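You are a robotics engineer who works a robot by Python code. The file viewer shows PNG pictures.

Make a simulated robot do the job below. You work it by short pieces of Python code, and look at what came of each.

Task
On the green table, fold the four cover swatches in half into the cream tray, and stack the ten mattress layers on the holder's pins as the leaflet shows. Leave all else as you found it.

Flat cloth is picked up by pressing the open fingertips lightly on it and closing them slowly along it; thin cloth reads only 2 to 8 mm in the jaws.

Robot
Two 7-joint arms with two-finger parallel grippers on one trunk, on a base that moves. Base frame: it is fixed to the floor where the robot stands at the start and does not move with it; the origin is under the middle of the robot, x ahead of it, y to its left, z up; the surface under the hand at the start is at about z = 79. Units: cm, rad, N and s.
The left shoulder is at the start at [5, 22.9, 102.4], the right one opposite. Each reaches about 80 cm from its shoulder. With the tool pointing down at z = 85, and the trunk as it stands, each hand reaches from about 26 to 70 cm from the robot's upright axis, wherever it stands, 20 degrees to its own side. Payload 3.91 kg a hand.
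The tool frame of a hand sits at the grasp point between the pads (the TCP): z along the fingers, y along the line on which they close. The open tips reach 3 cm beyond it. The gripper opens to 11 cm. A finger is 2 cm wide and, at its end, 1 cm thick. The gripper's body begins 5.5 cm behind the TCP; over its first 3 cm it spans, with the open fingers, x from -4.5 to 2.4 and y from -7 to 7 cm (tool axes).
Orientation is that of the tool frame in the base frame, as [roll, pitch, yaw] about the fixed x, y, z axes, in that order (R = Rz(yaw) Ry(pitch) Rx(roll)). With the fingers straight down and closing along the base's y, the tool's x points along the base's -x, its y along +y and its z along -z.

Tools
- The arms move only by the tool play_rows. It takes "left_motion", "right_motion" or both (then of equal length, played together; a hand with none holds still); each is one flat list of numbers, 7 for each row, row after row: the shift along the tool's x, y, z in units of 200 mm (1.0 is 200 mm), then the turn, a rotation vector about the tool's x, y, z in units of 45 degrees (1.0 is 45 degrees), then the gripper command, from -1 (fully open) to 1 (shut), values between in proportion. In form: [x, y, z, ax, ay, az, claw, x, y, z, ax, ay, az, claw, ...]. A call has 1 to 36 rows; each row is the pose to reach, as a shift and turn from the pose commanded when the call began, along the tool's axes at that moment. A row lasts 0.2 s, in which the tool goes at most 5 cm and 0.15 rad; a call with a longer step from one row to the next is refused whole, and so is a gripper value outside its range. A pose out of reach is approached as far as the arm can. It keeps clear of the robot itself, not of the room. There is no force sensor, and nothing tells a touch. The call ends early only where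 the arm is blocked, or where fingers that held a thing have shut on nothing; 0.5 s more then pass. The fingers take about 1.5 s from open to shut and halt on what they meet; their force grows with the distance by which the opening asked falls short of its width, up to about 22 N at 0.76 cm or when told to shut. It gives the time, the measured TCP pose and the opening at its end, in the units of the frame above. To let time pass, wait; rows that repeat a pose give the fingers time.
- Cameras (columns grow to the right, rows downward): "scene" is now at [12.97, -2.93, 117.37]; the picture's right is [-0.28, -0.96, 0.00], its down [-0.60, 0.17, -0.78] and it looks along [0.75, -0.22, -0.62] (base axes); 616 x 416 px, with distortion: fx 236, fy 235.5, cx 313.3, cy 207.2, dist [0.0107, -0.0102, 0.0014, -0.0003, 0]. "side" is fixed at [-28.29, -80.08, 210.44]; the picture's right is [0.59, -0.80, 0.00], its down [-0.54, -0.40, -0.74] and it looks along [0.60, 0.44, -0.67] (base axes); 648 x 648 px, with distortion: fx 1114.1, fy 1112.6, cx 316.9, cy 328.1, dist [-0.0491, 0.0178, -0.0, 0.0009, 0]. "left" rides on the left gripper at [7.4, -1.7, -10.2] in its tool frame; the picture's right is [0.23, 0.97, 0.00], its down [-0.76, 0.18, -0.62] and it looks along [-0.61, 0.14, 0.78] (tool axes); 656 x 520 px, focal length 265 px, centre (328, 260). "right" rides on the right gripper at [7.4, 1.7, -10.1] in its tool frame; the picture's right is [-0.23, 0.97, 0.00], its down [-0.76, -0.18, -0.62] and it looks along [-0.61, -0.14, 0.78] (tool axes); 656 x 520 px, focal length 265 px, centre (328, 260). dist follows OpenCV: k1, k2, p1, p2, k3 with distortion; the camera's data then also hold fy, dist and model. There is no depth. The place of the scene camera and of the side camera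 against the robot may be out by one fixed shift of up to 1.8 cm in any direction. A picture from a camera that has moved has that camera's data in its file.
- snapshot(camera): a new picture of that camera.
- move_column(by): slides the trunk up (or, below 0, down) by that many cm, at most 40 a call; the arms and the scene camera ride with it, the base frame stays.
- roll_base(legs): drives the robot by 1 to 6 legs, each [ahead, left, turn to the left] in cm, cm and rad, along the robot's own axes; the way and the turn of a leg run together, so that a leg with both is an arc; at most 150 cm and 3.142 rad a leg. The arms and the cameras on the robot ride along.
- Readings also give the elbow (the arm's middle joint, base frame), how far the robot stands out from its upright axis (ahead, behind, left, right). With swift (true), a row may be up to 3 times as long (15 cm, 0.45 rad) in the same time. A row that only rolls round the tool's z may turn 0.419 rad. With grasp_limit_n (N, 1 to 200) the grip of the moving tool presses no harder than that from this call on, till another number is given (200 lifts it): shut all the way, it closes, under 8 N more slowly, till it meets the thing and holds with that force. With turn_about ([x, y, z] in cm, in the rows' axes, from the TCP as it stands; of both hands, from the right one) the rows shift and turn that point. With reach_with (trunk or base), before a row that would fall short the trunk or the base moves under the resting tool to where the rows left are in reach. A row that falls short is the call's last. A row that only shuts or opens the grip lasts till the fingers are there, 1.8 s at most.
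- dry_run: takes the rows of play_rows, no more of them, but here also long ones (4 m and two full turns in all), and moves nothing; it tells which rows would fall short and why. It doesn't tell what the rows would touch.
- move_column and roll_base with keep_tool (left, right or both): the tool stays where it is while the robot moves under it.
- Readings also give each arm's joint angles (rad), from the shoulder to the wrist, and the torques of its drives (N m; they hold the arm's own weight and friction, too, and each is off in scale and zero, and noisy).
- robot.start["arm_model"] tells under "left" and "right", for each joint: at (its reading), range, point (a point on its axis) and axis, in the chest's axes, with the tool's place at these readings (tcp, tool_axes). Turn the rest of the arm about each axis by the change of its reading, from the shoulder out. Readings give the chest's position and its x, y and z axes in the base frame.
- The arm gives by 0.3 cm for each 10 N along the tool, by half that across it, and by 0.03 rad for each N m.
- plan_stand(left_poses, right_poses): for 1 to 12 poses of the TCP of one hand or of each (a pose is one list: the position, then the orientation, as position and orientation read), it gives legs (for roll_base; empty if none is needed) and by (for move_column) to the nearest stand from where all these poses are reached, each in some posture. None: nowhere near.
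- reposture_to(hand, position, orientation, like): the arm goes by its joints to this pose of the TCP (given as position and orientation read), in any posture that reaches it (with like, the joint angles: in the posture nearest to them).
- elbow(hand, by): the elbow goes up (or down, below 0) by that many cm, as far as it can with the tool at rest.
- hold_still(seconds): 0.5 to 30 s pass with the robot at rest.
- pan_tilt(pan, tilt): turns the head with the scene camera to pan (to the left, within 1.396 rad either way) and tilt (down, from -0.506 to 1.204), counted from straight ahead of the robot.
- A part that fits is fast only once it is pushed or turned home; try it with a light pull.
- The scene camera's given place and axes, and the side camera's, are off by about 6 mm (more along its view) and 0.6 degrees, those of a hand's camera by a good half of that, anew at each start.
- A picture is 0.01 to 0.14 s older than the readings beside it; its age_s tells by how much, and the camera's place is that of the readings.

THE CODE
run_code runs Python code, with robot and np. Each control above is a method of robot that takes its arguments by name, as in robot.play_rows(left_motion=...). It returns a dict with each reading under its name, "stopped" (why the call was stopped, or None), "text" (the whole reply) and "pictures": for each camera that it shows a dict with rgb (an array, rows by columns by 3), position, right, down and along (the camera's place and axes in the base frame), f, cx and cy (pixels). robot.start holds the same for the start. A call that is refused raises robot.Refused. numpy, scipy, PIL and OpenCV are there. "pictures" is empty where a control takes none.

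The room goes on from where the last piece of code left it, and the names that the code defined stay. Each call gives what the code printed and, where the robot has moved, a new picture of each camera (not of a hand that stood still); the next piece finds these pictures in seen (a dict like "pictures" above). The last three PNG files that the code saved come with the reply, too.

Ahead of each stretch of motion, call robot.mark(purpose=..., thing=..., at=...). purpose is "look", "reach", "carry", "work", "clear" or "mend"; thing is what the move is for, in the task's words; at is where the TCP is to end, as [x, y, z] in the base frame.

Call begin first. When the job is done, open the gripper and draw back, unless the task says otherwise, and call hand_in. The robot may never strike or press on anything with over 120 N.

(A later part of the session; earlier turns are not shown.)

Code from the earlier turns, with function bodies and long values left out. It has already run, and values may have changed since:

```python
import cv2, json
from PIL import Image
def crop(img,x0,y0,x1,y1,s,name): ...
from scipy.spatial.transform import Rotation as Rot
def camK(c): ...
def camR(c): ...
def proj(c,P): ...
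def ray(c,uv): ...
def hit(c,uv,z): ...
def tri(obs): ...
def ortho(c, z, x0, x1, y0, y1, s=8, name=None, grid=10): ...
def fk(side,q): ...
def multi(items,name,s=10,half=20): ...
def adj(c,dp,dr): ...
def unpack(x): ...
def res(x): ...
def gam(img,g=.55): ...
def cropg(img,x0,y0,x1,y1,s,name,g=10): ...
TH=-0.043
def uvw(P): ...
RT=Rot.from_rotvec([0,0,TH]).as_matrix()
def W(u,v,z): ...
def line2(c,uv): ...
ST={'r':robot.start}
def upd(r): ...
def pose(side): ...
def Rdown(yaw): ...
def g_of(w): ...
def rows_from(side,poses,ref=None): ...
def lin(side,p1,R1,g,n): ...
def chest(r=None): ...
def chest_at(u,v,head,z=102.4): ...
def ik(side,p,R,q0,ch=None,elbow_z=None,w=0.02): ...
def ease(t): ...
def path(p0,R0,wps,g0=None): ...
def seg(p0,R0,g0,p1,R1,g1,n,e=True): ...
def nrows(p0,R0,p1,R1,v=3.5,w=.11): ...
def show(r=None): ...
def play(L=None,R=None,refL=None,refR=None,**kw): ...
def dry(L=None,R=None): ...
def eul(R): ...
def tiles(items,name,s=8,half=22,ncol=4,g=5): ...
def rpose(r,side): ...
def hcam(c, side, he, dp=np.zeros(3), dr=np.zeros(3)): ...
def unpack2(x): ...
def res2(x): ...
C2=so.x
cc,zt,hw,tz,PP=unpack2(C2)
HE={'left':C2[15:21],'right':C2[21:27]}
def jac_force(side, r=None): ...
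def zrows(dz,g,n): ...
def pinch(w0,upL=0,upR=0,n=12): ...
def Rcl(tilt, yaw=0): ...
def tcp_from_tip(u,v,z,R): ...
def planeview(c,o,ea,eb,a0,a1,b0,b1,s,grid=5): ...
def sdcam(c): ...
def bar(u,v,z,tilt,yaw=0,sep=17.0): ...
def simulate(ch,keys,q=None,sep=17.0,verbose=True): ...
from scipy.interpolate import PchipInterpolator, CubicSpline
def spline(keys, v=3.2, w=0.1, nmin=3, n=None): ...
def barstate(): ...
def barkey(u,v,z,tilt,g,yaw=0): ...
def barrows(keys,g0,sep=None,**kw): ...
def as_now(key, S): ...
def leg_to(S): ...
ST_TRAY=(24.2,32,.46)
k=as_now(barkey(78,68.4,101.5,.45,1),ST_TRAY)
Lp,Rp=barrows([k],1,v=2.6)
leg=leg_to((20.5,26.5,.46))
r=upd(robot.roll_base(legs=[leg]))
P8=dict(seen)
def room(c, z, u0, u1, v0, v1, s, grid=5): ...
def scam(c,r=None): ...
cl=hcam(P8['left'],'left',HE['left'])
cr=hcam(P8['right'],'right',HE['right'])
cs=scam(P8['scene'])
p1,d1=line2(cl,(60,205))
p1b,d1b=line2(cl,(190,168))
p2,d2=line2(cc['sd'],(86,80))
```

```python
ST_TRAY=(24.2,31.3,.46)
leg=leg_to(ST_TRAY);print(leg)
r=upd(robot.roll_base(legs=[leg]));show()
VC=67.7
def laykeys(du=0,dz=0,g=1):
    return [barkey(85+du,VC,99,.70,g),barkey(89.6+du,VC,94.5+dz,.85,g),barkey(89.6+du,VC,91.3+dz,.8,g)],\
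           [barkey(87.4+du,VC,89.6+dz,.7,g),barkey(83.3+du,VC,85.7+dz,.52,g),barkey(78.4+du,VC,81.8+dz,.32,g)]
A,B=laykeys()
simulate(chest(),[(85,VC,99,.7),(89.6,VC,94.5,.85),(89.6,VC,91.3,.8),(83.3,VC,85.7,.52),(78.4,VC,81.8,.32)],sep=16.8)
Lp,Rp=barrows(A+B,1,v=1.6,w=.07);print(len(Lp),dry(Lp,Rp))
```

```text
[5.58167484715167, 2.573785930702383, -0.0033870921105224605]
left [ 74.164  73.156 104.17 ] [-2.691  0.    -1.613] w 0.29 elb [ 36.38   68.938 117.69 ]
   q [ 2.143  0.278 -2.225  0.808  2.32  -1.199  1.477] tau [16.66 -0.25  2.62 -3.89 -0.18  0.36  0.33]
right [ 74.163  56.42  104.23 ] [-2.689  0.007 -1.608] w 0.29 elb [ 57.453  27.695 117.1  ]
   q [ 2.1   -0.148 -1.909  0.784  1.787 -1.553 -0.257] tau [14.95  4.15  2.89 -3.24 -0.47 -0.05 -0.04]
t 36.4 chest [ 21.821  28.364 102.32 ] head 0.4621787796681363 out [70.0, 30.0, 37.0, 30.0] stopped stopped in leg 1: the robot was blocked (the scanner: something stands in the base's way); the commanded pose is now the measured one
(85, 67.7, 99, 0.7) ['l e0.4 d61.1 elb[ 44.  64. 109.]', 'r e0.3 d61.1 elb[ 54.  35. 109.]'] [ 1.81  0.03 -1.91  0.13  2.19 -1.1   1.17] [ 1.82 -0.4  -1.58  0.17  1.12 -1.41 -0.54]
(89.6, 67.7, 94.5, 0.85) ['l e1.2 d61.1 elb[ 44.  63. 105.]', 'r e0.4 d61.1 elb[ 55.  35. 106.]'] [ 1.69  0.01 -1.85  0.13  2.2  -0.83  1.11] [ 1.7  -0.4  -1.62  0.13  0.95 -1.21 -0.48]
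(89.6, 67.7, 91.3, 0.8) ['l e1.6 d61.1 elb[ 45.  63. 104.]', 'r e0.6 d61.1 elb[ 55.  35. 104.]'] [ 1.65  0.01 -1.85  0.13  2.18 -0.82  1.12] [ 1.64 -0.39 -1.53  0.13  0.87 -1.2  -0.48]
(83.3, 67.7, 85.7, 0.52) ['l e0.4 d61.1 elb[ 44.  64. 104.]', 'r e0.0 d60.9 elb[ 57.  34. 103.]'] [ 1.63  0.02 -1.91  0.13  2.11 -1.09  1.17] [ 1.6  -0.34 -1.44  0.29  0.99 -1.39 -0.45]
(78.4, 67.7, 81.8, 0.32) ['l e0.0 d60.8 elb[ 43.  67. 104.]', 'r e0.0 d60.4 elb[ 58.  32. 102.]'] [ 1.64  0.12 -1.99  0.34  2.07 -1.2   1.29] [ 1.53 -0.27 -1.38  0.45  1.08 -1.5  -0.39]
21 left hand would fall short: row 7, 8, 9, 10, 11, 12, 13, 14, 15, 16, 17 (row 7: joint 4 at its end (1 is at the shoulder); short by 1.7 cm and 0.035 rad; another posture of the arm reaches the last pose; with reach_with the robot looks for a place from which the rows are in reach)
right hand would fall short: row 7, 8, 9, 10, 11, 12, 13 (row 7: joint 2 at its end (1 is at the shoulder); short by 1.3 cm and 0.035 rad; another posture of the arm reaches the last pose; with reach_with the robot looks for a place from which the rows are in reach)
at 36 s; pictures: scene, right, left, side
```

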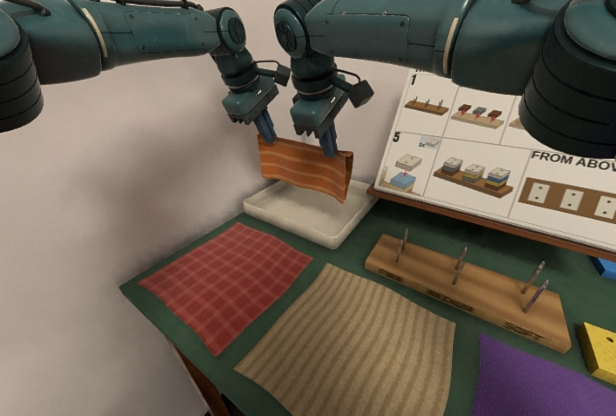

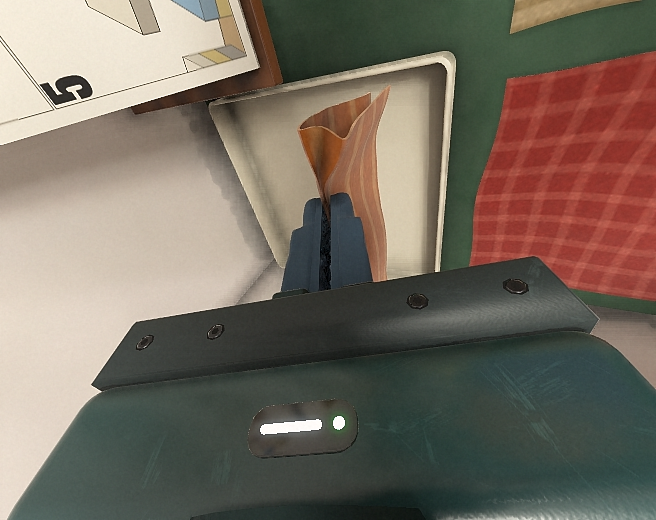

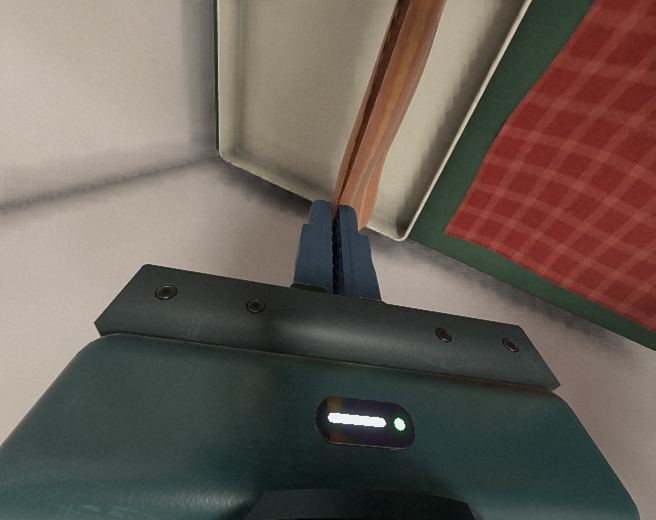

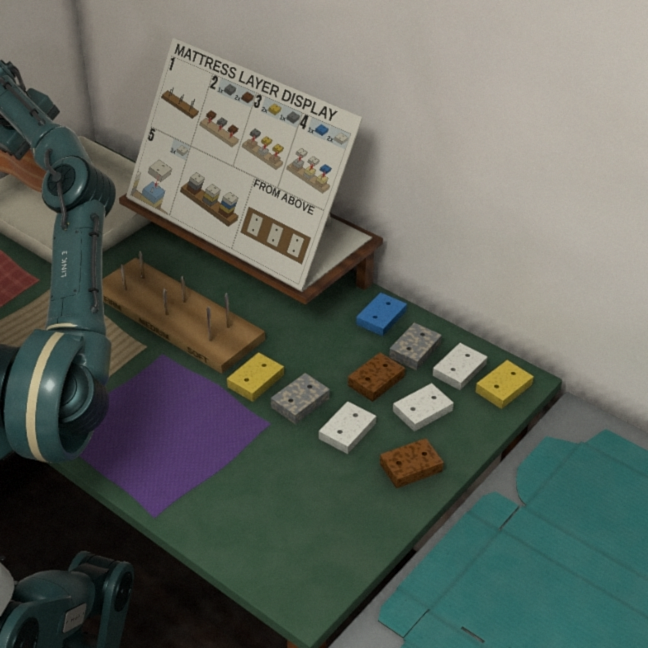

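```python
for S in [(21.3,35,.42),(21.3,37,.40),(21.3,38,.36)]:
    print(S)
    simulate(chest_at(*S),[(76,VC,101.5,.45),(85,VC,99,.7),(89.6,VC,94.5,.85),(89.6,VC,91.3,.8),(83.3,VC,85.7,.52),(78.4,VC,81.8,.32),(75,VC,91,.3)],sep=16.8)
```

```text
(21.3, 35, 0.42)
(76, 67.7, 101.5, 0.45) ['l e0.0 d56.4 elb[ 36.  75. 119.]', 'r e0.0 d56.5 elb[ 58.  31. 118.]'] [ 2.19  0.29 -2.25  0.93  2.3  -1.15  1.59] [ 2.12 -0.07 -1.9   0.91  1.79 -1.53 -0.25]
(85, 67.7, 99, 0.7) ['l e0.0 d58.8 elb[ 41.  73. 114.]', 'r e0.0 d57.6 elb[ 59.  32. 115.]'] [ 2.    0.18 -2.2   0.68  2.29 -0.89  1.51] [ 2.03 -0.09 -2.05  0.82  1.58 -1.32 -0.27]
(89.6, 67.7, 94.5, 0.85) ['l e0.0 d59.8 elb[ 43.  72. 109.]', 'r e0.0 d57.8 elb[ 60.  33. 112.]'] [ 1.84  0.12 -2.17  0.56  2.29 -0.67  1.44] [ 1.93 -0.11 -2.16  0.79  1.43 -1.16 -0.17]
(89.6, 67.7, 91.3, 0.8) ['l e0.0 d60.2 elb[ 44.  71. 107.]', 'r e0.0 d58.1 elb[ 60.  33. 111.]'] [ 1.77  0.08 -2.16  0.47  2.3  -0.71  1.4 ] [ 1.88 -0.11 -2.16  0.77  1.44 -1.15 -0.18]
(83.3, 67.7, 85.7, 0.52) ['l e0.0 d58.8 elb[ 43.  73. 109.]', 'r e0.0 d57.0 elb[ 61.  32. 110.]'] [ 1.83  0.16 -2.27  0.69  2.27 -0.87  1.52] [ 1.84 -0.07 -2.07  0.87  1.6  -1.24 -0.2 ]
(78.4, 67.7, 81.8, 0.32) ['l e0.0 d57.9 elb[ 42.  74. 109.]', 'r e0.0 d56.4 elb[ 62.  31. 108.]'] [ 1.84  0.19 -2.32  0.79  2.27 -0.99  1.55] [ 1.79 -0.04 -2.01  0.92  1.7  -1.28 -0.2 ]
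(75, 67.7, 91, 0.3) ['l e0.0 d55.9 elb[ 39.  75. 115.]', 'r e0.0 d55.4 elb[ 61.  30. 113.]'] [ 2.06  0.27 -2.31  0.97  2.29 -1.11  1.6 ] [ 1.96 -0.02 -1.92  1.01  1.79 -1.44 -0.18]
(21.3, 37, 0.4)
(76, 67.7, 101.5, 0.45) ['l e0.0 d55.3 elb[ 36.  77. 120.]', 'r e0.0 d55.5 elb[ 58.  31. 119.]'] [ 2.23  0.31 -2.27  1.01  2.29 -1.13  1.65] [ 2.14 -0.02 -1.9   1.    1.78 -1.52 -0.23]
(85, 67.7, 99, 0.7) ['l e0.0 d57.8 elb[ 41.  75. 115.]', 'r e0.0 d56.5 elb[ 59.  32. 116.]'] [ 2.05  0.21 -2.23  0.8   2.26 -0.84  1.6 ] [ 2.06 -0.05 -2.04  0.91  1.57 -1.31 -0.24]
(89.6, 67.7, 94.5, 0.85) ['l e0.0 d58.7 elb[ 43.  75. 111.]', 'r e0.0 d56.8 elb[ 60.  32. 113.]'] [ 1.89  0.15 -2.22  0.7   2.23 -0.62  1.57] [ 1.96 -0.06 -2.15  0.89  1.4  -1.16 -0.13]
(89.6, 67.7, 91.3, 0.8) ['l e0.0 d59.2 elb[ 44.  74. 109.]', 'r e0.0 d57.1 elb[ 61.  33. 111.]'] [ 1.83  0.13 -2.22  0.63  2.24 -0.65  1.54] [ 1.9  -0.07 -2.15  0.87  1.42 -1.14 -0.14]
(83.3, 67.7, 85.7, 0.52) ['l e0.0 d57.7 elb[ 43.  75. 110.]', 'r e0.0 d56.0 elb[ 61.  32. 110.]'] [ 1.87  0.18 -2.3   0.8   2.25 -0.83  1.61] [ 1.86 -0.02 -2.07  0.96  1.58 -1.22 -0.17]
(78.4, 67.7, 81.8, 0.32) ['l e0.0 d56.8 elb[ 42.  76. 110.]', 'r e0.0 d55.3 elb[ 62.  31. 109.]'] [ 1.88  0.2  -2.34  0.89  2.26 -0.95  1.63] [ 1.8  -0.   -2.01  1.01  1.69 -1.27 -0.18]
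(75, 67.7, 91, 0.3) ['l e0.0 d54.8 elb[ 39.  77. 116.]', 'r e0.0 d54.3 elb[ 61.  30. 114.]'] [ 2.1   0.29 -2.33  1.05  2.28 -1.08  1.67] [ 1.97  0.02 -1.92  1.09  1.79 -1.42 -0.16]
(21.3, 38, 0.36)
(76, 67.7, 101.5, 0.45) ['l e0.0 d54.2 elb[ 36.  78. 121.]', 'r e0.0 d55.5 elb[ 58.  31. 118.]'] [ 2.27  0.36 -2.29  1.09  2.28 -1.11  1.71] [ 2.14 -0.05 -1.89  0.99  1.79 -1.51 -0.25]
(85, 67.7, 99, 0.7) ['l e0.0 d56.6 elb[ 41.  77. 116.]', 'r e0.0 d56.7 elb[ 59.  32. 116.]'] [ 2.09  0.26 -2.27  0.91  2.23 -0.81  1.67] [ 2.05 -0.07 -2.03  0.9   1.57 -1.3  -0.26]
(89.6, 67.7, 94.5, 0.85) ['l e0.0 d57.5 elb[ 43.  76. 112.]', 'r e0.0 d57.0 elb[ 60.  33. 113.]'] [ 1.95  0.22 -2.27  0.82  2.19 -0.57  1.67] [ 1.95 -0.09 -2.14  0.87  1.41 -1.14 -0.15]
(89.6, 67.7, 91.3, 0.8) ['l e0.0 d58.0 elb[ 44.  76. 111.]', 'r e0.0 d57.3 elb[ 60.  33. 111.]'] [ 1.89  0.19 -2.27  0.77  2.2  -0.59  1.65] [ 1.9  -0.1  -2.15  0.85  1.42 -1.13 -0.16]
(83.3, 67.7, 85.7, 0.52) ['l e0.0 d56.5 elb[ 43.  77. 111.]', 'r e0.0 d56.2 elb[ 61.  32. 110.]'] [ 1.92  0.24 -2.33  0.91  2.22 -0.78  1.68] [ 1.85 -0.05 -2.06  0.94  1.58 -1.22 -0.19]
(78.4, 67.7, 81.8, 0.32) ['l e0.0 d55.6 elb[ 43.  78. 111.]', 'r e0.0 d55.5 elb[ 61.  32. 109.]'] [ 1.92  0.26 -2.37  0.99  2.24 -0.92  1.69] [ 1.8  -0.03 -2.    1.    1.69 -1.27 -0.2 ]
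(75, 67.7, 91, 0.3) ['l e0.0 d53.6 elb[ 39.  79. 117.]', 'r e0.0 d54.4 elb[ 60.  30. 114.]'] [ 2.14  0.34 -2.36  1.13  2.26 -1.06  1.72] [ 1.97 -0.01 -1.91  1.08  1.79 -1.42 -0.18]
at 36 s; pictures: none, as the robot has not moved
```

```python
ST_TRAY=(21.0,35.3,.42)
r=upd(robot.roll_base(legs=[leg_to(ST_TRAY)]));show()
Lp,Rp=barrows(A+B,1,v=1.6,w=.07);d=dry(Lp,Rp);print(len(Lp),d)
if d.startswith('every') and not r['stopped']:
    r=play(Lp,Rp);show()
```

```text
left [ 75.247  77.747 104.12 ] [-2.691  0.    -1.655] w 0.29 elb [ 37.297  75.073 117.68 ]
   q [ 2.143  0.278 -2.225  0.808  2.32  -1.199  1.477] tau [16.96 -0.19  2.86 -3.89 -0.17  0.34  0.29]
right [ 74.557  61.001 104.2  ] [-2.689  0.007 -1.649] w 0.29 elb [ 56.635  32.975 117.11 ]
   q [ 2.1   -0.148 -1.909  0.785  1.787 -1.553 -0.257] tau [14.97  3.72  3.29 -3.35 -0.44 -0.08  0.03]
t 37.9 chest [ 21.097  35.179 102.33 ] head 0.420275370585074 out [70.0, 30.0, 37.0, 30.0] stopped None
20 every row is in reach
left [77.45 76.1  84.69] [-2.82   0.    -1.613] w 0.29 elb [ 41.826  74.967 107.7  ]
   q [ 1.784  0.215 -2.15   0.775  2.098 -1.049  1.595] tau [18.22 -0.5   2.81 -3.01 -0.07  0.13  0.26]
right [77.33  59.359 84.66 ] [-2.822 -0.002 -1.611] w 0.29 elb [ 61.594  31.477 107.9  ]
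   q [ 1.78  -0.037 -1.991  0.927  1.682 -1.293 -0.202] tau [16.56  1.91  4.55 -2.33 -0.22  0.02 -0.03]
t 42.3 chest [ 21.087  35.189 102.3  ] head 0.4201824027989049 out [72.0, 30.0, 35.0, 30.0] stopped None
at 42 s; pictures: scene, right, left, side
```

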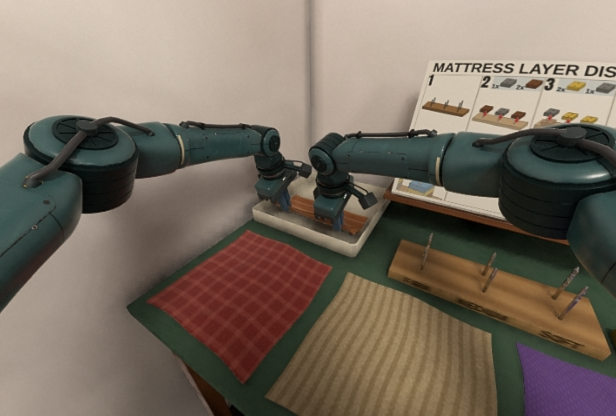

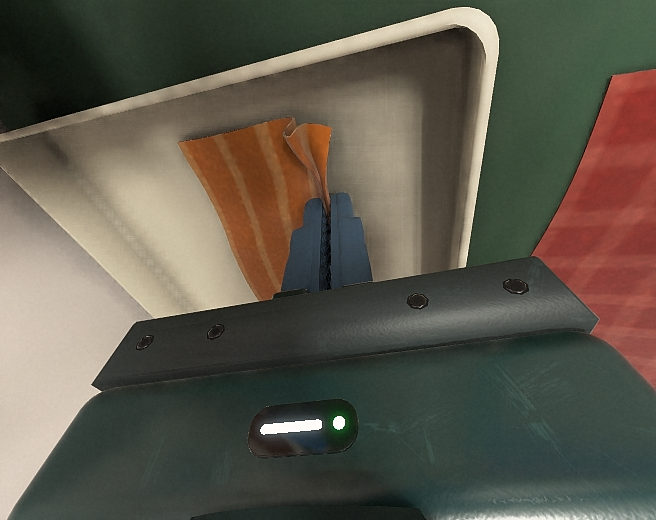

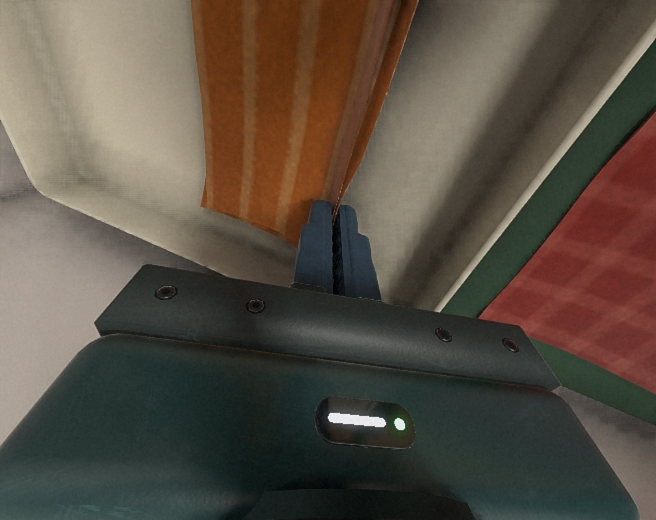

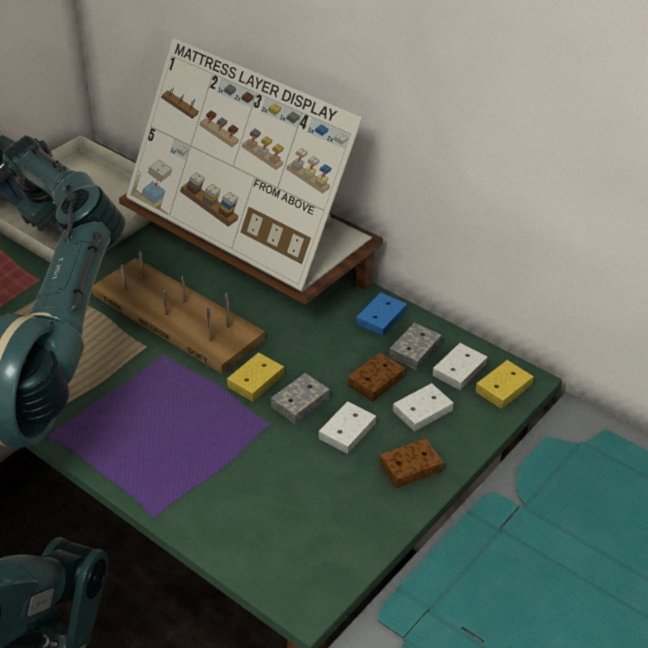

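```python
robot.mark(purpose='clear',thing='orange cover swatch',at=[float(x) for x in W(74,59.3,94)])
def release(u,z,tilt=.32,w=3.4):
    c,R,s=barstate()
    k1=barkey(u-0.3,VC,z,tilt,g_of(1.4));k2=barkey(u-1.0,VC,z+.1,tilt,g_of(w));k3=barkey(u-1.1,VC,z+.2,tilt,g_of(w))
    rest=spline([k3,barkey(u-1.8,VC,z+3.5,tilt,g_of(w)),barkey(u-2.5,VC,z+9.5,tilt-.05,g_of(w))],v=1.9)
    pa=[k1,k2,k2,k3,k3]+rest
    return [(p-Rk[:,0]*s/2,Rk,g) for p,Rk,g in pa],[(p+Rk[:,0]*s/2,Rk,g) for p,Rk,g in pa]
Lp,Rp=release(78.4,81.8);print(dry(Lp,Rp))
r=play(Lp,Rp);show()
```

```text
every row is in reach
left [75.149 76.091 94.22 ] [-2.876 -0.002 -1.614] w 3.38 elb [ 40.099  75.093 112.81 ]
   q [ 1.957  0.243 -2.126  0.806  2.147 -1.26   1.595] tau [16.96 -0.58  3.46 -3.32 -0.07  0.07  0.25]
right [75.218 59.348 94.2  ] [-2.875  0.002 -1.616] w 3.38 elb [ 60.421  30.816 112.49 ]
   q [ 1.929 -0.031 -1.894  0.915  1.798 -1.47  -0.251] tau [15.37  1.93  4.3  -2.59 -0.3   0.04  0.08]
t 44.7 chest [ 21.096  35.199 102.32 ] head 0.420275370585074 out [71.0, 30.0, 36.0, 30.0] stopped None
at 45 s; pictures: scene, right, left, side
```

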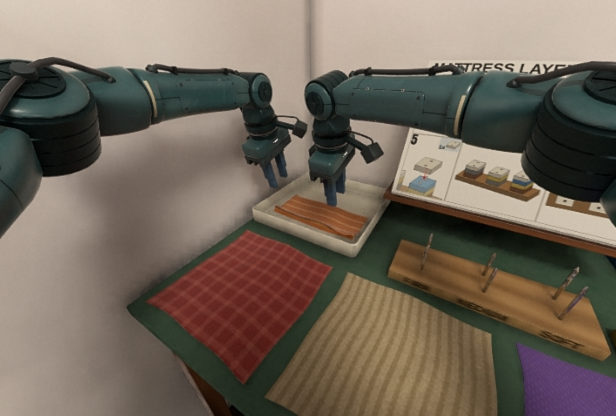

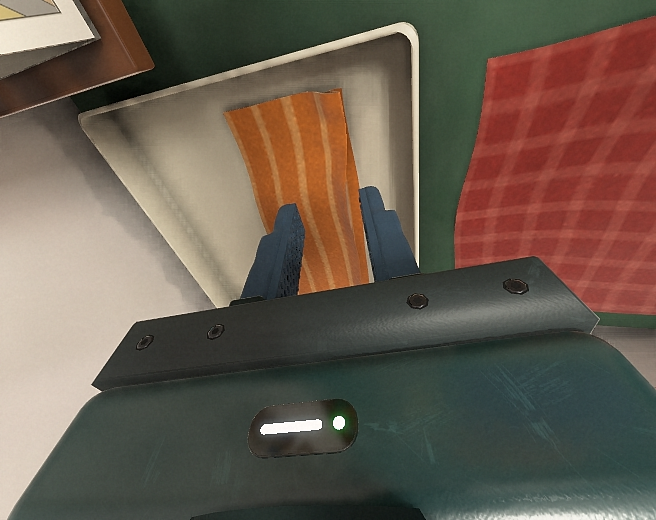

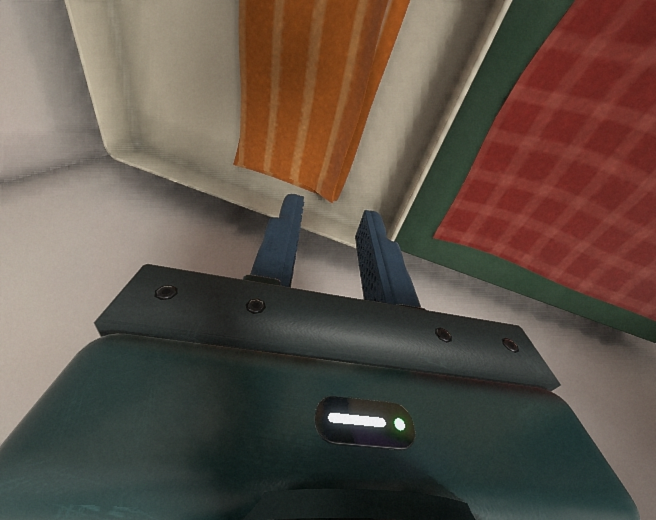

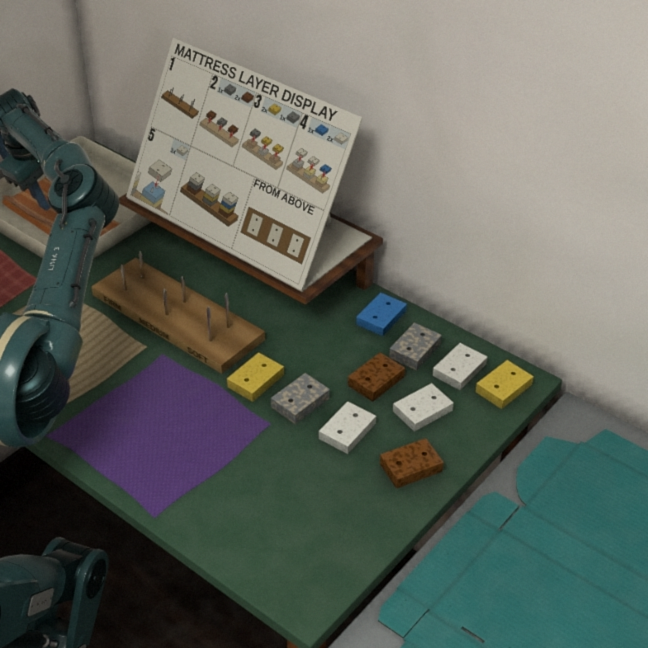

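```python
P9=dict(seen);R9=ST['r']
def three(P,z,u0,u1,v0,v1,s,name,keys=('left','right','scene'),g=1.0):
    cs={'left':lambda:hcam(P['left'],'left',HE['left']),'right':lambda:hcam(P['right'],'right',HE['right']),'scene':lambda:scam(P['scene']),'side':lambda:sdcam(P['side'])}
    Image.fromarray(np.hstack([room(dict(cs[k](),rgb=gam(P[k]['rgb'],g)),z,u0,u1,v0,v1,s) for k in keys])).save(name)
three(P9,80.4,70,95,51,85,20,'a.png',('left','right'),.7)
a=cv2.resize(gam(P9['right']['rgb'],.7)[70:170,210:370],None,fx=5,fy=5,interpolation=cv2.INTER_CUBIC)
b=cv2.resize(gam(P9['left']['rgb'],.7)[120:220,220:380],None,fx=5,fy=5,interpolation=cv2.INTER_CUBIC)
Image.fromarray(np.vstack([a,b])).save('b.png')
three(P9,79.9,35,72,22,86,8,'c.png')
```

```text
at 45 s; pictures: a.png, b.png, c.png
```

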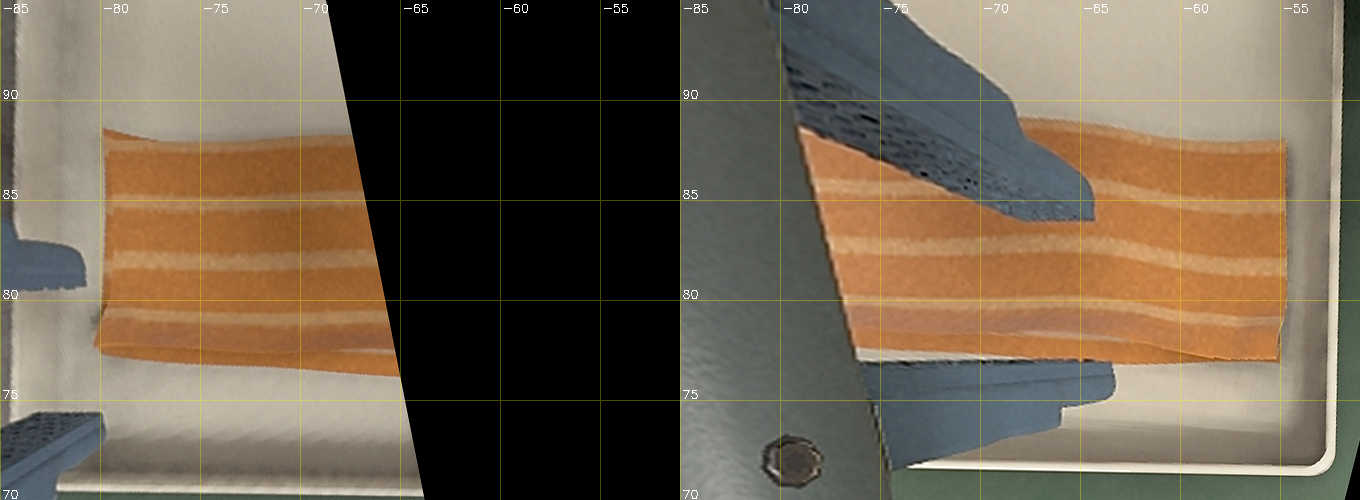

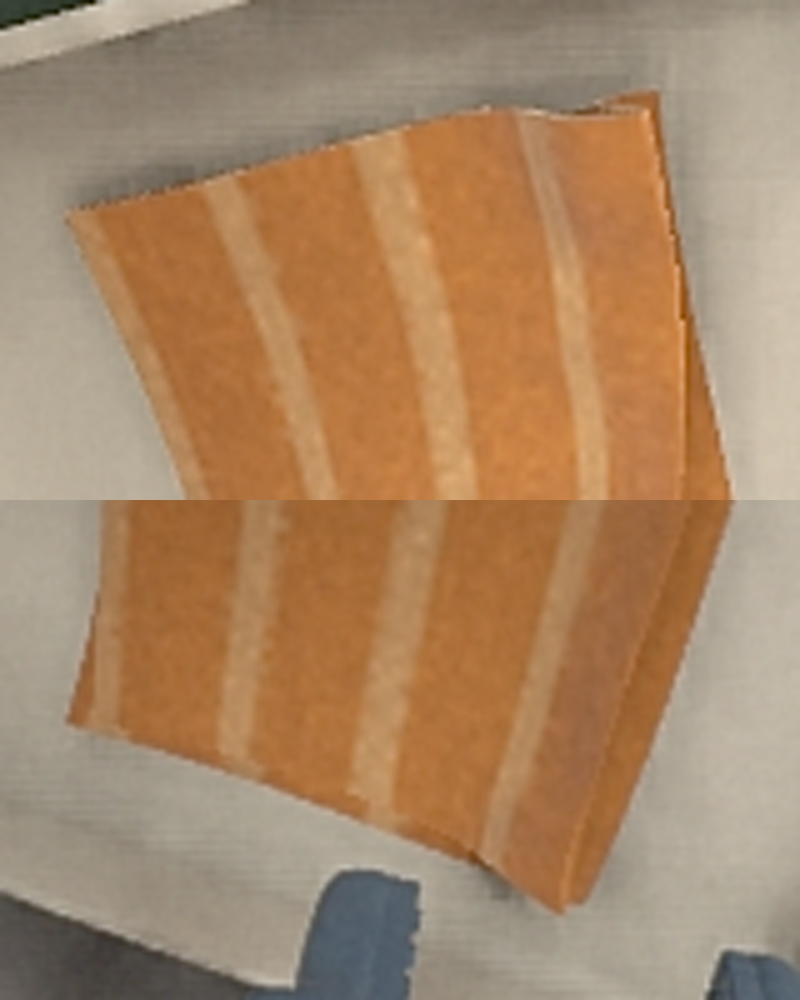

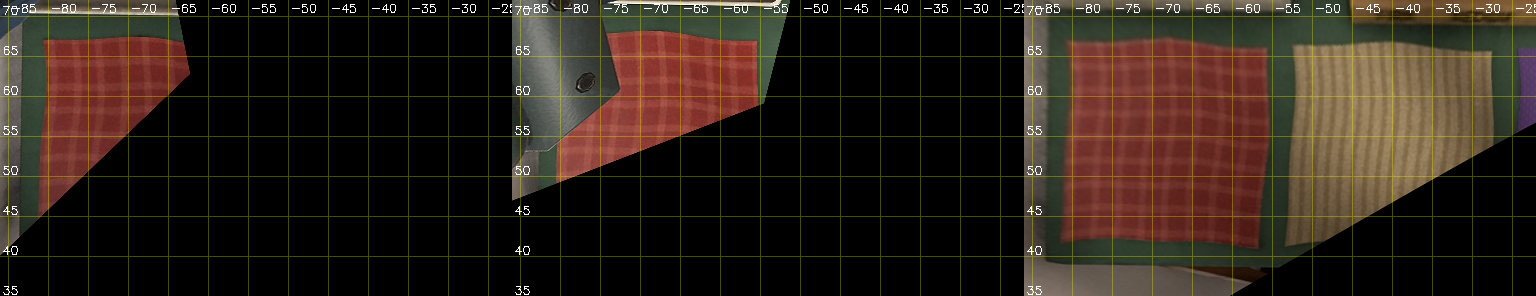

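```python
def tipkeys(ul,vl,ur,vr,z,tilt=0):
    yaw=-np.arctan2(ul-ur,vl-vr);R=Rcl(tilt,yaw)
    return (tcp_from_tip(ul,vl,z,R),R),(tcp_from_tip(ur,vr,z,R),R)
def go2(kl,kr,g0,g1,v=2.5,w=.09,nmin=3,check=True):
    pl,Rl=pose('left');pr,Rr_=pose('right')
    n=max(nmin,nrows(pl,Rl,*kl,v,w),nrows(pr,Rr_,*kr,v,w))
    Lp,Rp=seg(pl,Rl,g0,*kl,g1,n),seg(pr,Rr_,g0,*kr,g1,n)
    d=dry(Lp,Rp)
    if not d.startswith('every'): print(d);raise RuntimeError('reach')
    return play(Lp,Rp)
ST_RED=(5.0,35.0,.42)
simulate(chest_at(*ST_RED),[(60,67.7,91.3,.27),(54.2,68.2,85,0),(54.2,68.2,80,0),(54.2,68.2,93,0.05),(60,67.7,95,.3)],sep=16.8)
robot.mark(purpose='reach',thing='red cover swatch',at=[float(x) for x in W(53.7,59.8,83)])
r=upd(robot.roll_base(legs=[leg_to(ST_RED)]));show()
kl,kr=tipkeys(54.6,76.6,53.7,59.8,84.5)
r=go2(kl,kr,g_of(3.4),g_of(3.0));show()
```

```text
(60, 67.7, 91.3, 0.27) ['l e0.0 d57.8 elb[ 24.  75. 113.]', 'r e0.0 d56.6 elb[ 44.  31. 113.]'] [ 1.95  0.24 -2.13  0.8   2.15 -1.26  1.59] [ 1.93 -0.04 -1.9   0.9   1.79 -1.47 -0.26]
(54.2, 68.2, 85, 0) ['l e0.0 d57.3 elb[ 24.  76. 111.]', 'r e0.0 d56.3 elb[ 45.  31. 109.]'] [ 1.89  0.25 -2.19  0.84  2.16 -1.41  1.59] [ 1.8  -0.03 -1.84  0.93  1.92 -1.49 -0.24]
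(54.2, 68.2, 80, 0) ['l e0.0 d57.1 elb[ 25.  76. 108.]', 'r e0.0 d56.2 elb[ 46.  31. 106.]'] [ 1.81  0.26 -2.21  0.86  2.14 -1.32  1.6 ] [ 1.72 -0.03 -1.88  0.94  1.88 -1.41 -0.22]
(54.2, 68.2, 93, 0.05) ['l e0.0 d57.5 elb[ 23.  75. 114.]', 'r e0.0 d56.9 elb[ 44.  31. 113.]'] [ 2.01  0.26 -2.15  0.83  2.19 -1.5   1.58] [ 1.93 -0.05 -1.8   0.88  1.95 -1.6  -0.25]
(60, 67.7, 95, 0.3) ['l e0.0 d57.9 elb[ 24.  75. 114.]', 'r e0.0 d57.0 elb[ 43.  31. 114.]'] [ 2.    0.24 -2.11  0.78  2.16 -1.29  1.58] [ 1.98 -0.05 -1.88  0.87  1.8  -1.52 -0.28]
left [58.938 75.764 94.3  ] [-2.872 -0.002 -1.616] w 3.38 elb [ 23.992  74.901 112.78 ]
   q [ 1.957  0.244 -2.126  0.81   2.145 -1.257  1.597] tau [17.1  -0.42  3.06 -3.23 -0.12  0.19  0.32]
right [58.938 58.998 94.3  ] [-2.871  0.002 -1.618] w 3.38 elb [ 44.338  30.534 112.61 ]
   q [ 1.929 -0.03  -1.894  0.92   1.794 -1.468 -0.248] tau [15.76  3.32  4.26 -2.72 -0.25  0.04 -0.01]
t 45.9 chest [  4.791  34.978 102.31 ] head 0.4183441263039074 out [71.0, 30.0, 36.0, 30.0] stopped None
left [54.69  76.552 87.4  ] [ 3.14   0.005 -1.663] w 3.07 elb [ 24.893  75.14  109.8  ]
   q [ 1.854  0.239 -2.15   0.796  2.122 -1.426  1.536] tau [16.94 -0.27  2.47 -3.12 -0.07 -0.15  0.25]
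right [53.701 59.764 87.37 ] [ 3.14   0.003 -1.667] w 3.07 elb [ 45.405  30.88  108.21 ]
   q [ 1.777 -0.024 -1.822  0.949  1.89  -1.487 -0.164] tau [15.27  2.54  5.14 -2.03  0.12 -0.09 -0.01]
t 47.2 chest [  4.892  34.943 102.32 ] head 0.4183441263039074 out [69.0, 30.0, 36.0, 30.0] stopped None
at 47 s; pictures: scene, right, left, side
```

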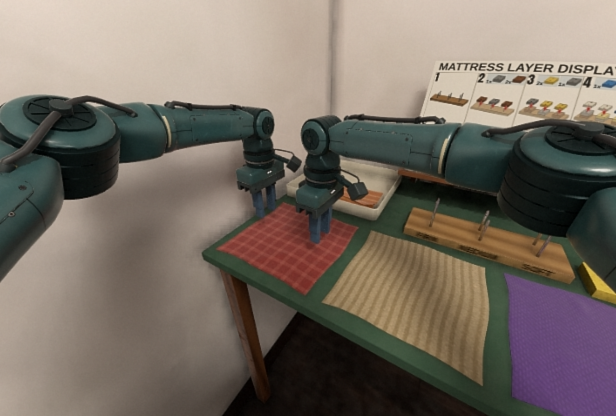

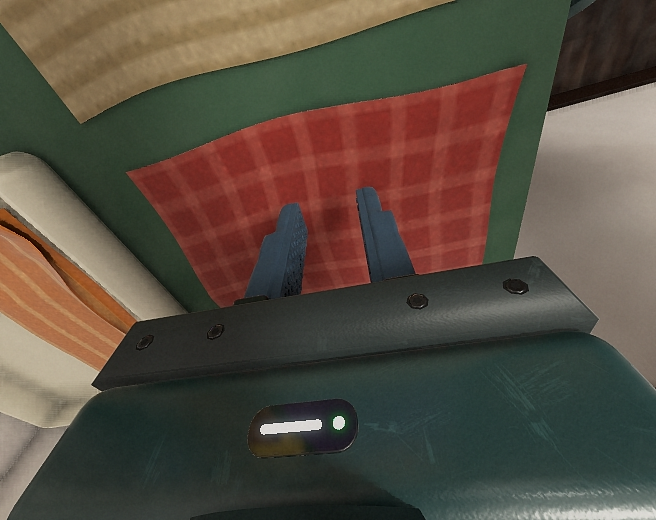

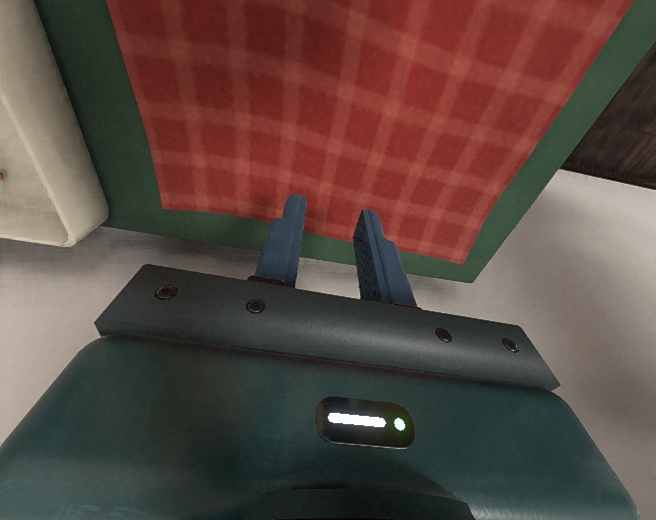

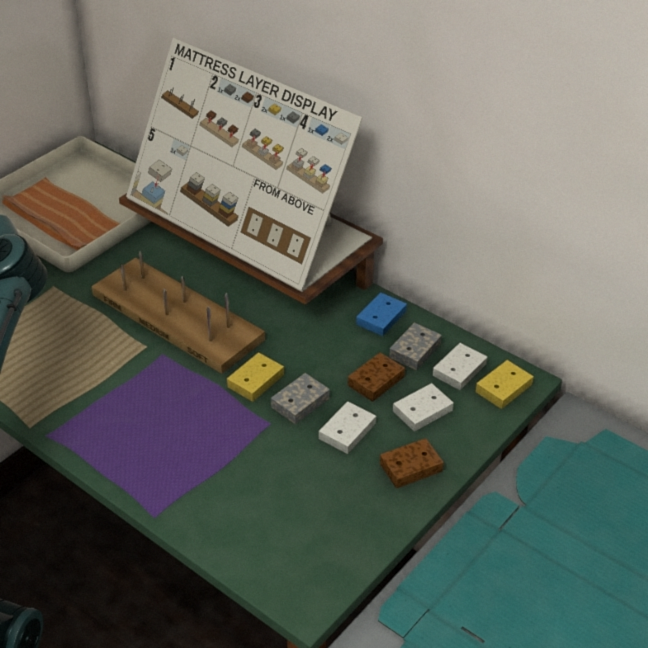

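```python
P10=dict(seen);R10=ST['r']
three(P10,79.8,38,70,53,85,21,'a.png',('left','right'),.7)
a=cv2.resize(gam(P10['side']['rgb'],.7)[165:265,0:130],None,fx=6,fy=6,interpolation=cv2.INTER_CUBIC)
b=cv2.resize(gam(P10['right']['rgb'],.7)[190:390,0:150],None,fx=3,fy=3,interpolation=cv2.INTER_CUBIC)
Image.fromarray(np.hstack([a,b])).save('b.png')
```

```text
at 47 s; pictures: a.png, b.png
```

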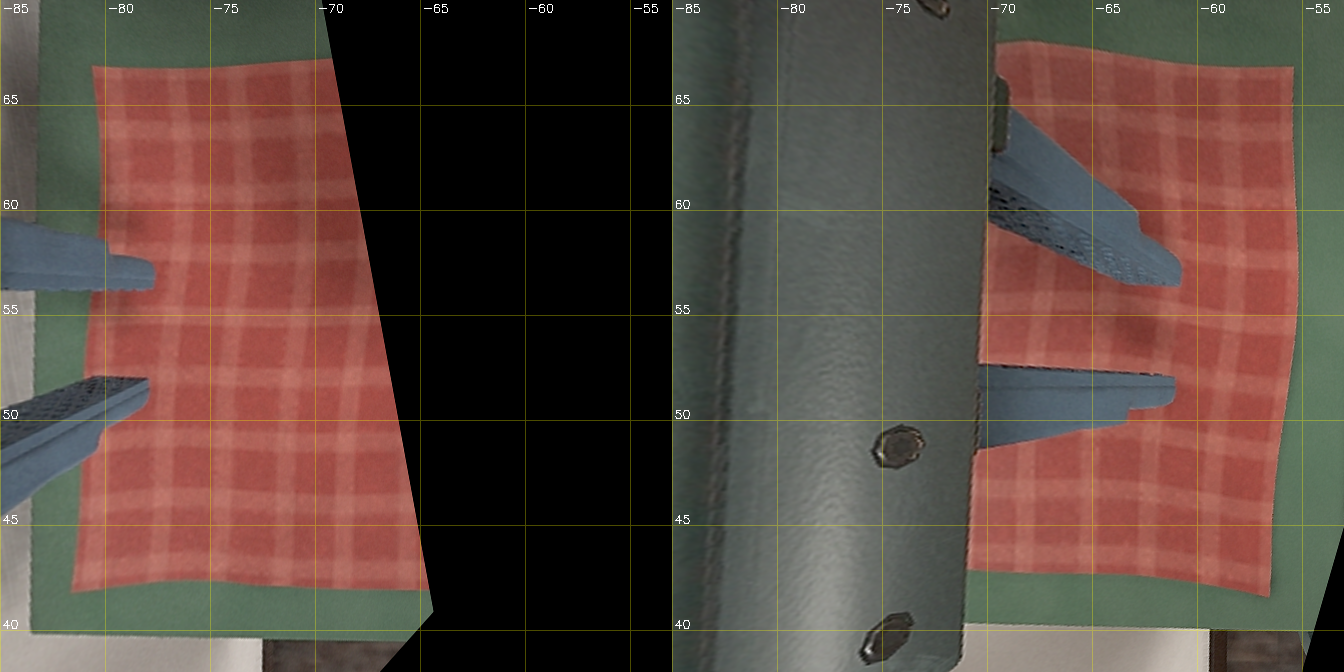

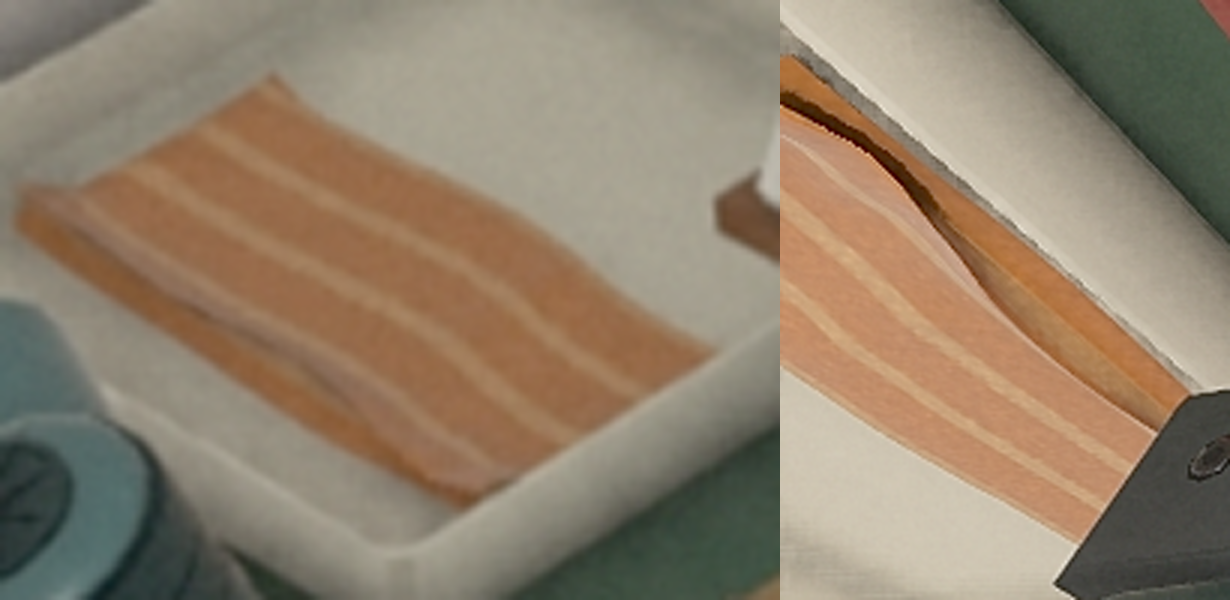

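```python
def touch(ul,vl,ur,vr,yaw,zl=79.7,zr=79.5,w=3.0):
    ra=ST['r'];R=Rcl(0,yaw);g=g_of(w)
    pl,Rl=pose('left');pr,Rr_=pose('right')
    def one(p,R0,u,v,z):
        a=tcp_from_tip(u,v,z+1.3,R);b=tcp_from_tip(u,v,z,R)
        return seg(p,R0,g,a,R,g,3)+seg(a,R,g,b,R,g,3,e=False)
    r=play(one(pl,Rl,ul,vl,zl),one(pr,Rr_,ur,vr,zr));show()
    for s in('left','right'):
        J=jac_force(s)[:,2];d=np.array(r[s+'_joint torques'])-np.array(ra[s+'_joint torques']);print(s,'Fz',-(J@d)/(J@J))
    return r
r=touch(54.6,76.5,54.5,59.7,-0.035)
```

```text
left [54.564 76.446 83.01 ] [-3.141 -0.003 -1.655] w 2.94 elb [ 25.062  75.637 107.5  ]
   q [ 1.778  0.251 -2.142  0.815  2.087 -1.353  1.559] tau [14.59 -0.29  2.31 -1.81 -0.02 -0.17  0.31]
right [54.644 59.704 82.99 ] [-3.135  0.    -1.653] w 2.88 elb [ 45.583  31.388 105.91 ]
   q [ 1.709 -0.038 -1.874  0.915  1.864 -1.415 -0.204] tau [13.01  0.36  3.26 -0.81  0.33 -0.1   0.08]
t 49.1 chest [  4.815  34.889 102.28 ] head 0.4183441263039074 out [68.0, 30.0, 36.0, 30.0] stopped None
left Fz 4.058858277812828
right Fz 5.53479002870436
at 49 s; pictures: scene, right, left, side
```

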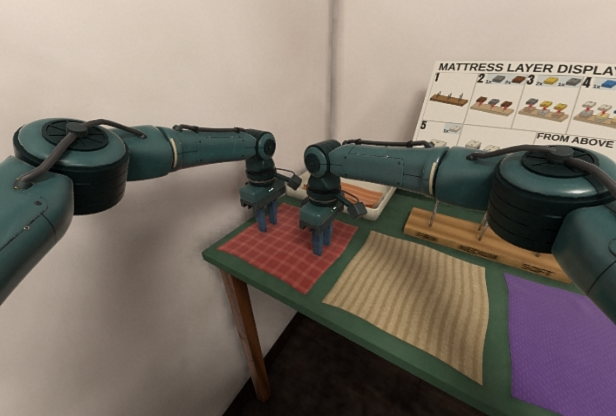

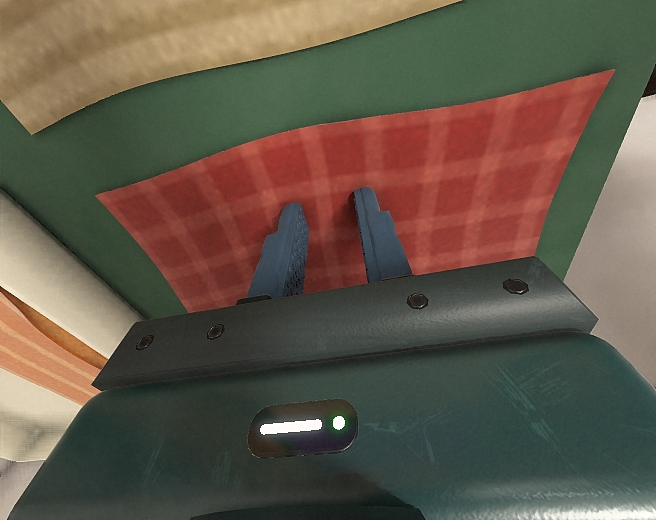

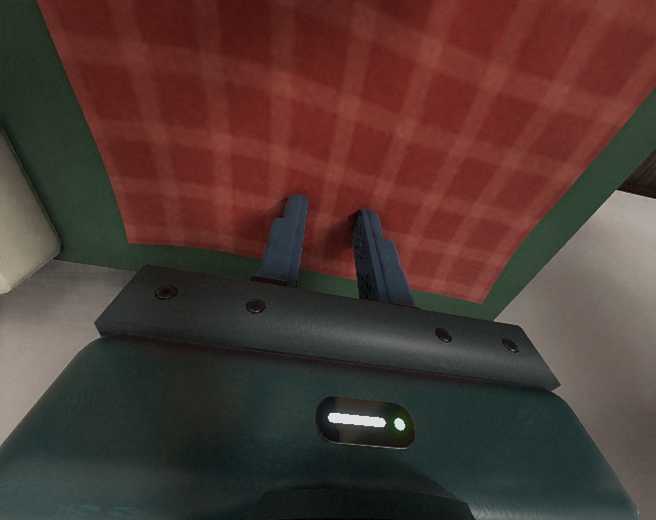

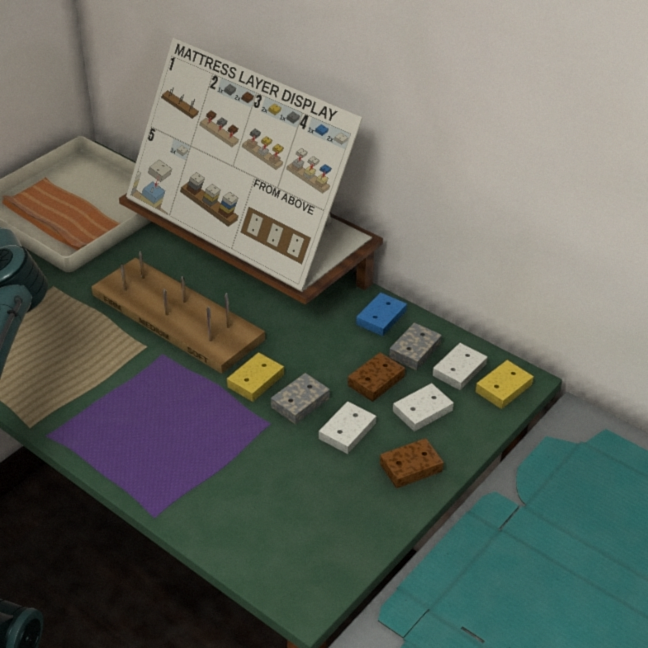

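```python
robot.mark(purpose='work',thing='red cover swatch: pinch its middle line',at=[float(x) for x in pose('right')[0]])
r=pinch(2.9,0,0,n=7);show()
```

```text
left [54.565 76.426 83.01 ] [-3.14  -0.001 -1.655] w 0.22 elb [ 25.062  75.637 107.5  ]
   q [ 1.778  0.253 -2.14   0.819  2.082 -1.353  1.562] tau [14.83 -0.23  2.51 -2.12 -0.01  0.03  0.29]
right [54.634 59.694 82.99 ] [-3.135 -0.002 -1.651] w 0.22 elb [ 45.583  31.388 105.91 ]
   q [ 1.709 -0.038 -1.871  0.915  1.862 -1.417 -0.204] tau [12.63 -0.17  3.48 -1.13  0.31  0.03  0.1 ]
t 52.2 chest [  4.815  34.889 102.27 ] head 0.4183441263039074 out [68.0, 30.0, 36.0, 30.0] stopped None
at 52 s; pictures: scene, right, left, side
```

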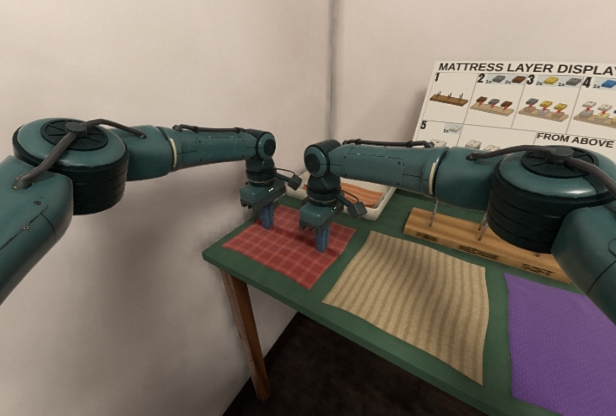

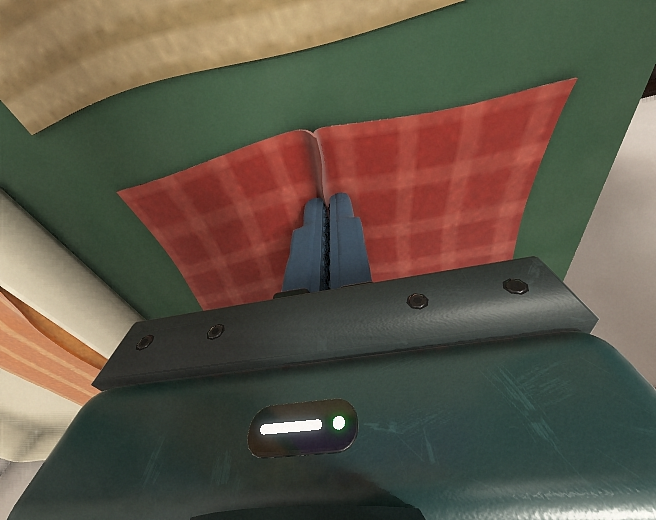

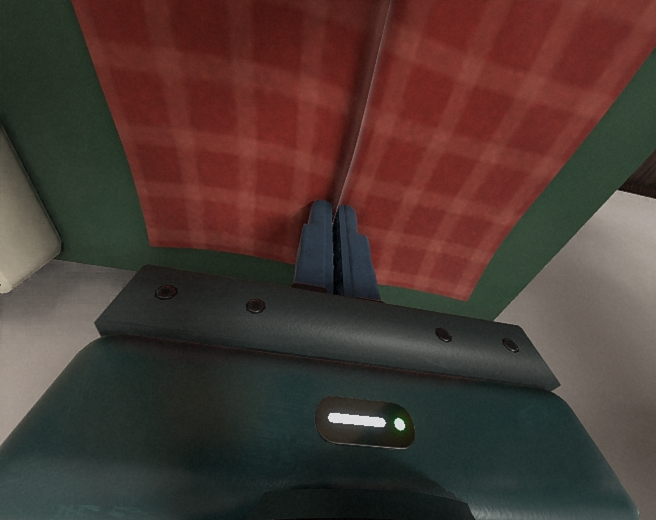

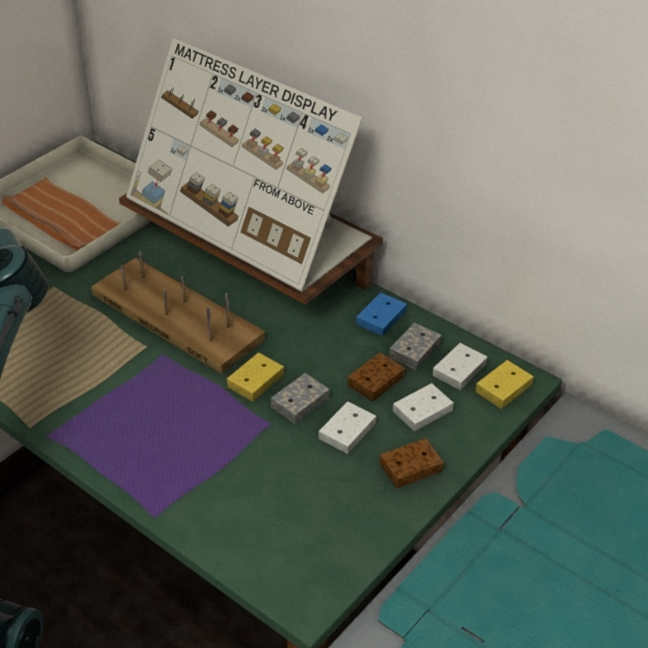

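```python
robot.mark(purpose='work',thing='red cover swatch: lift by its middle line so it folds in half',at=[float(x) for x in W(59,59.3,102)])
kc=as_now(barkey(77,VC,99.5,.42,1),ST_TRAY)
Lp,Rp=barrows([barkey(54.6,68.1,86,0,1,-.035),barkey(55.3,68,93,.08,1,-.02),kc],1,v=1.9)
d=dry(Lp,Rp);print(len(Lp),d)
if d.startswith('every'): r=play(Lp,Rp);show()
```

```text
11 every row is in reach
left [ 59.732  75.678 101.98 ] [-2.725 -0.004 -1.618] w 0.22 elb [ 22.173  75.313 115.49 ]
   q [ 2.053  0.284 -2.035  0.831  2.103 -1.246  1.613] tau [17.06  0.33  3.13 -3.02 -0.2   0.3   0.24]
right [ 59.745  58.863 101.78 ] [-2.73  -0.005 -1.615] w 0.22 elb [ 42.532  30.647 115.99 ]
   q [ 2.051 -0.058 -1.878  0.88   1.747 -1.531 -0.278] tau [15.26  2.76  3.8  -2.7  -0.39 -0.09  0.04]
t 55.0 chest [  4.893  34.923 102.32 ] head 0.4183441263039074 out [70.0, 30.0, 37.0, 30.0] stopped None
at 55 s; pictures: scene, right, left, side
```

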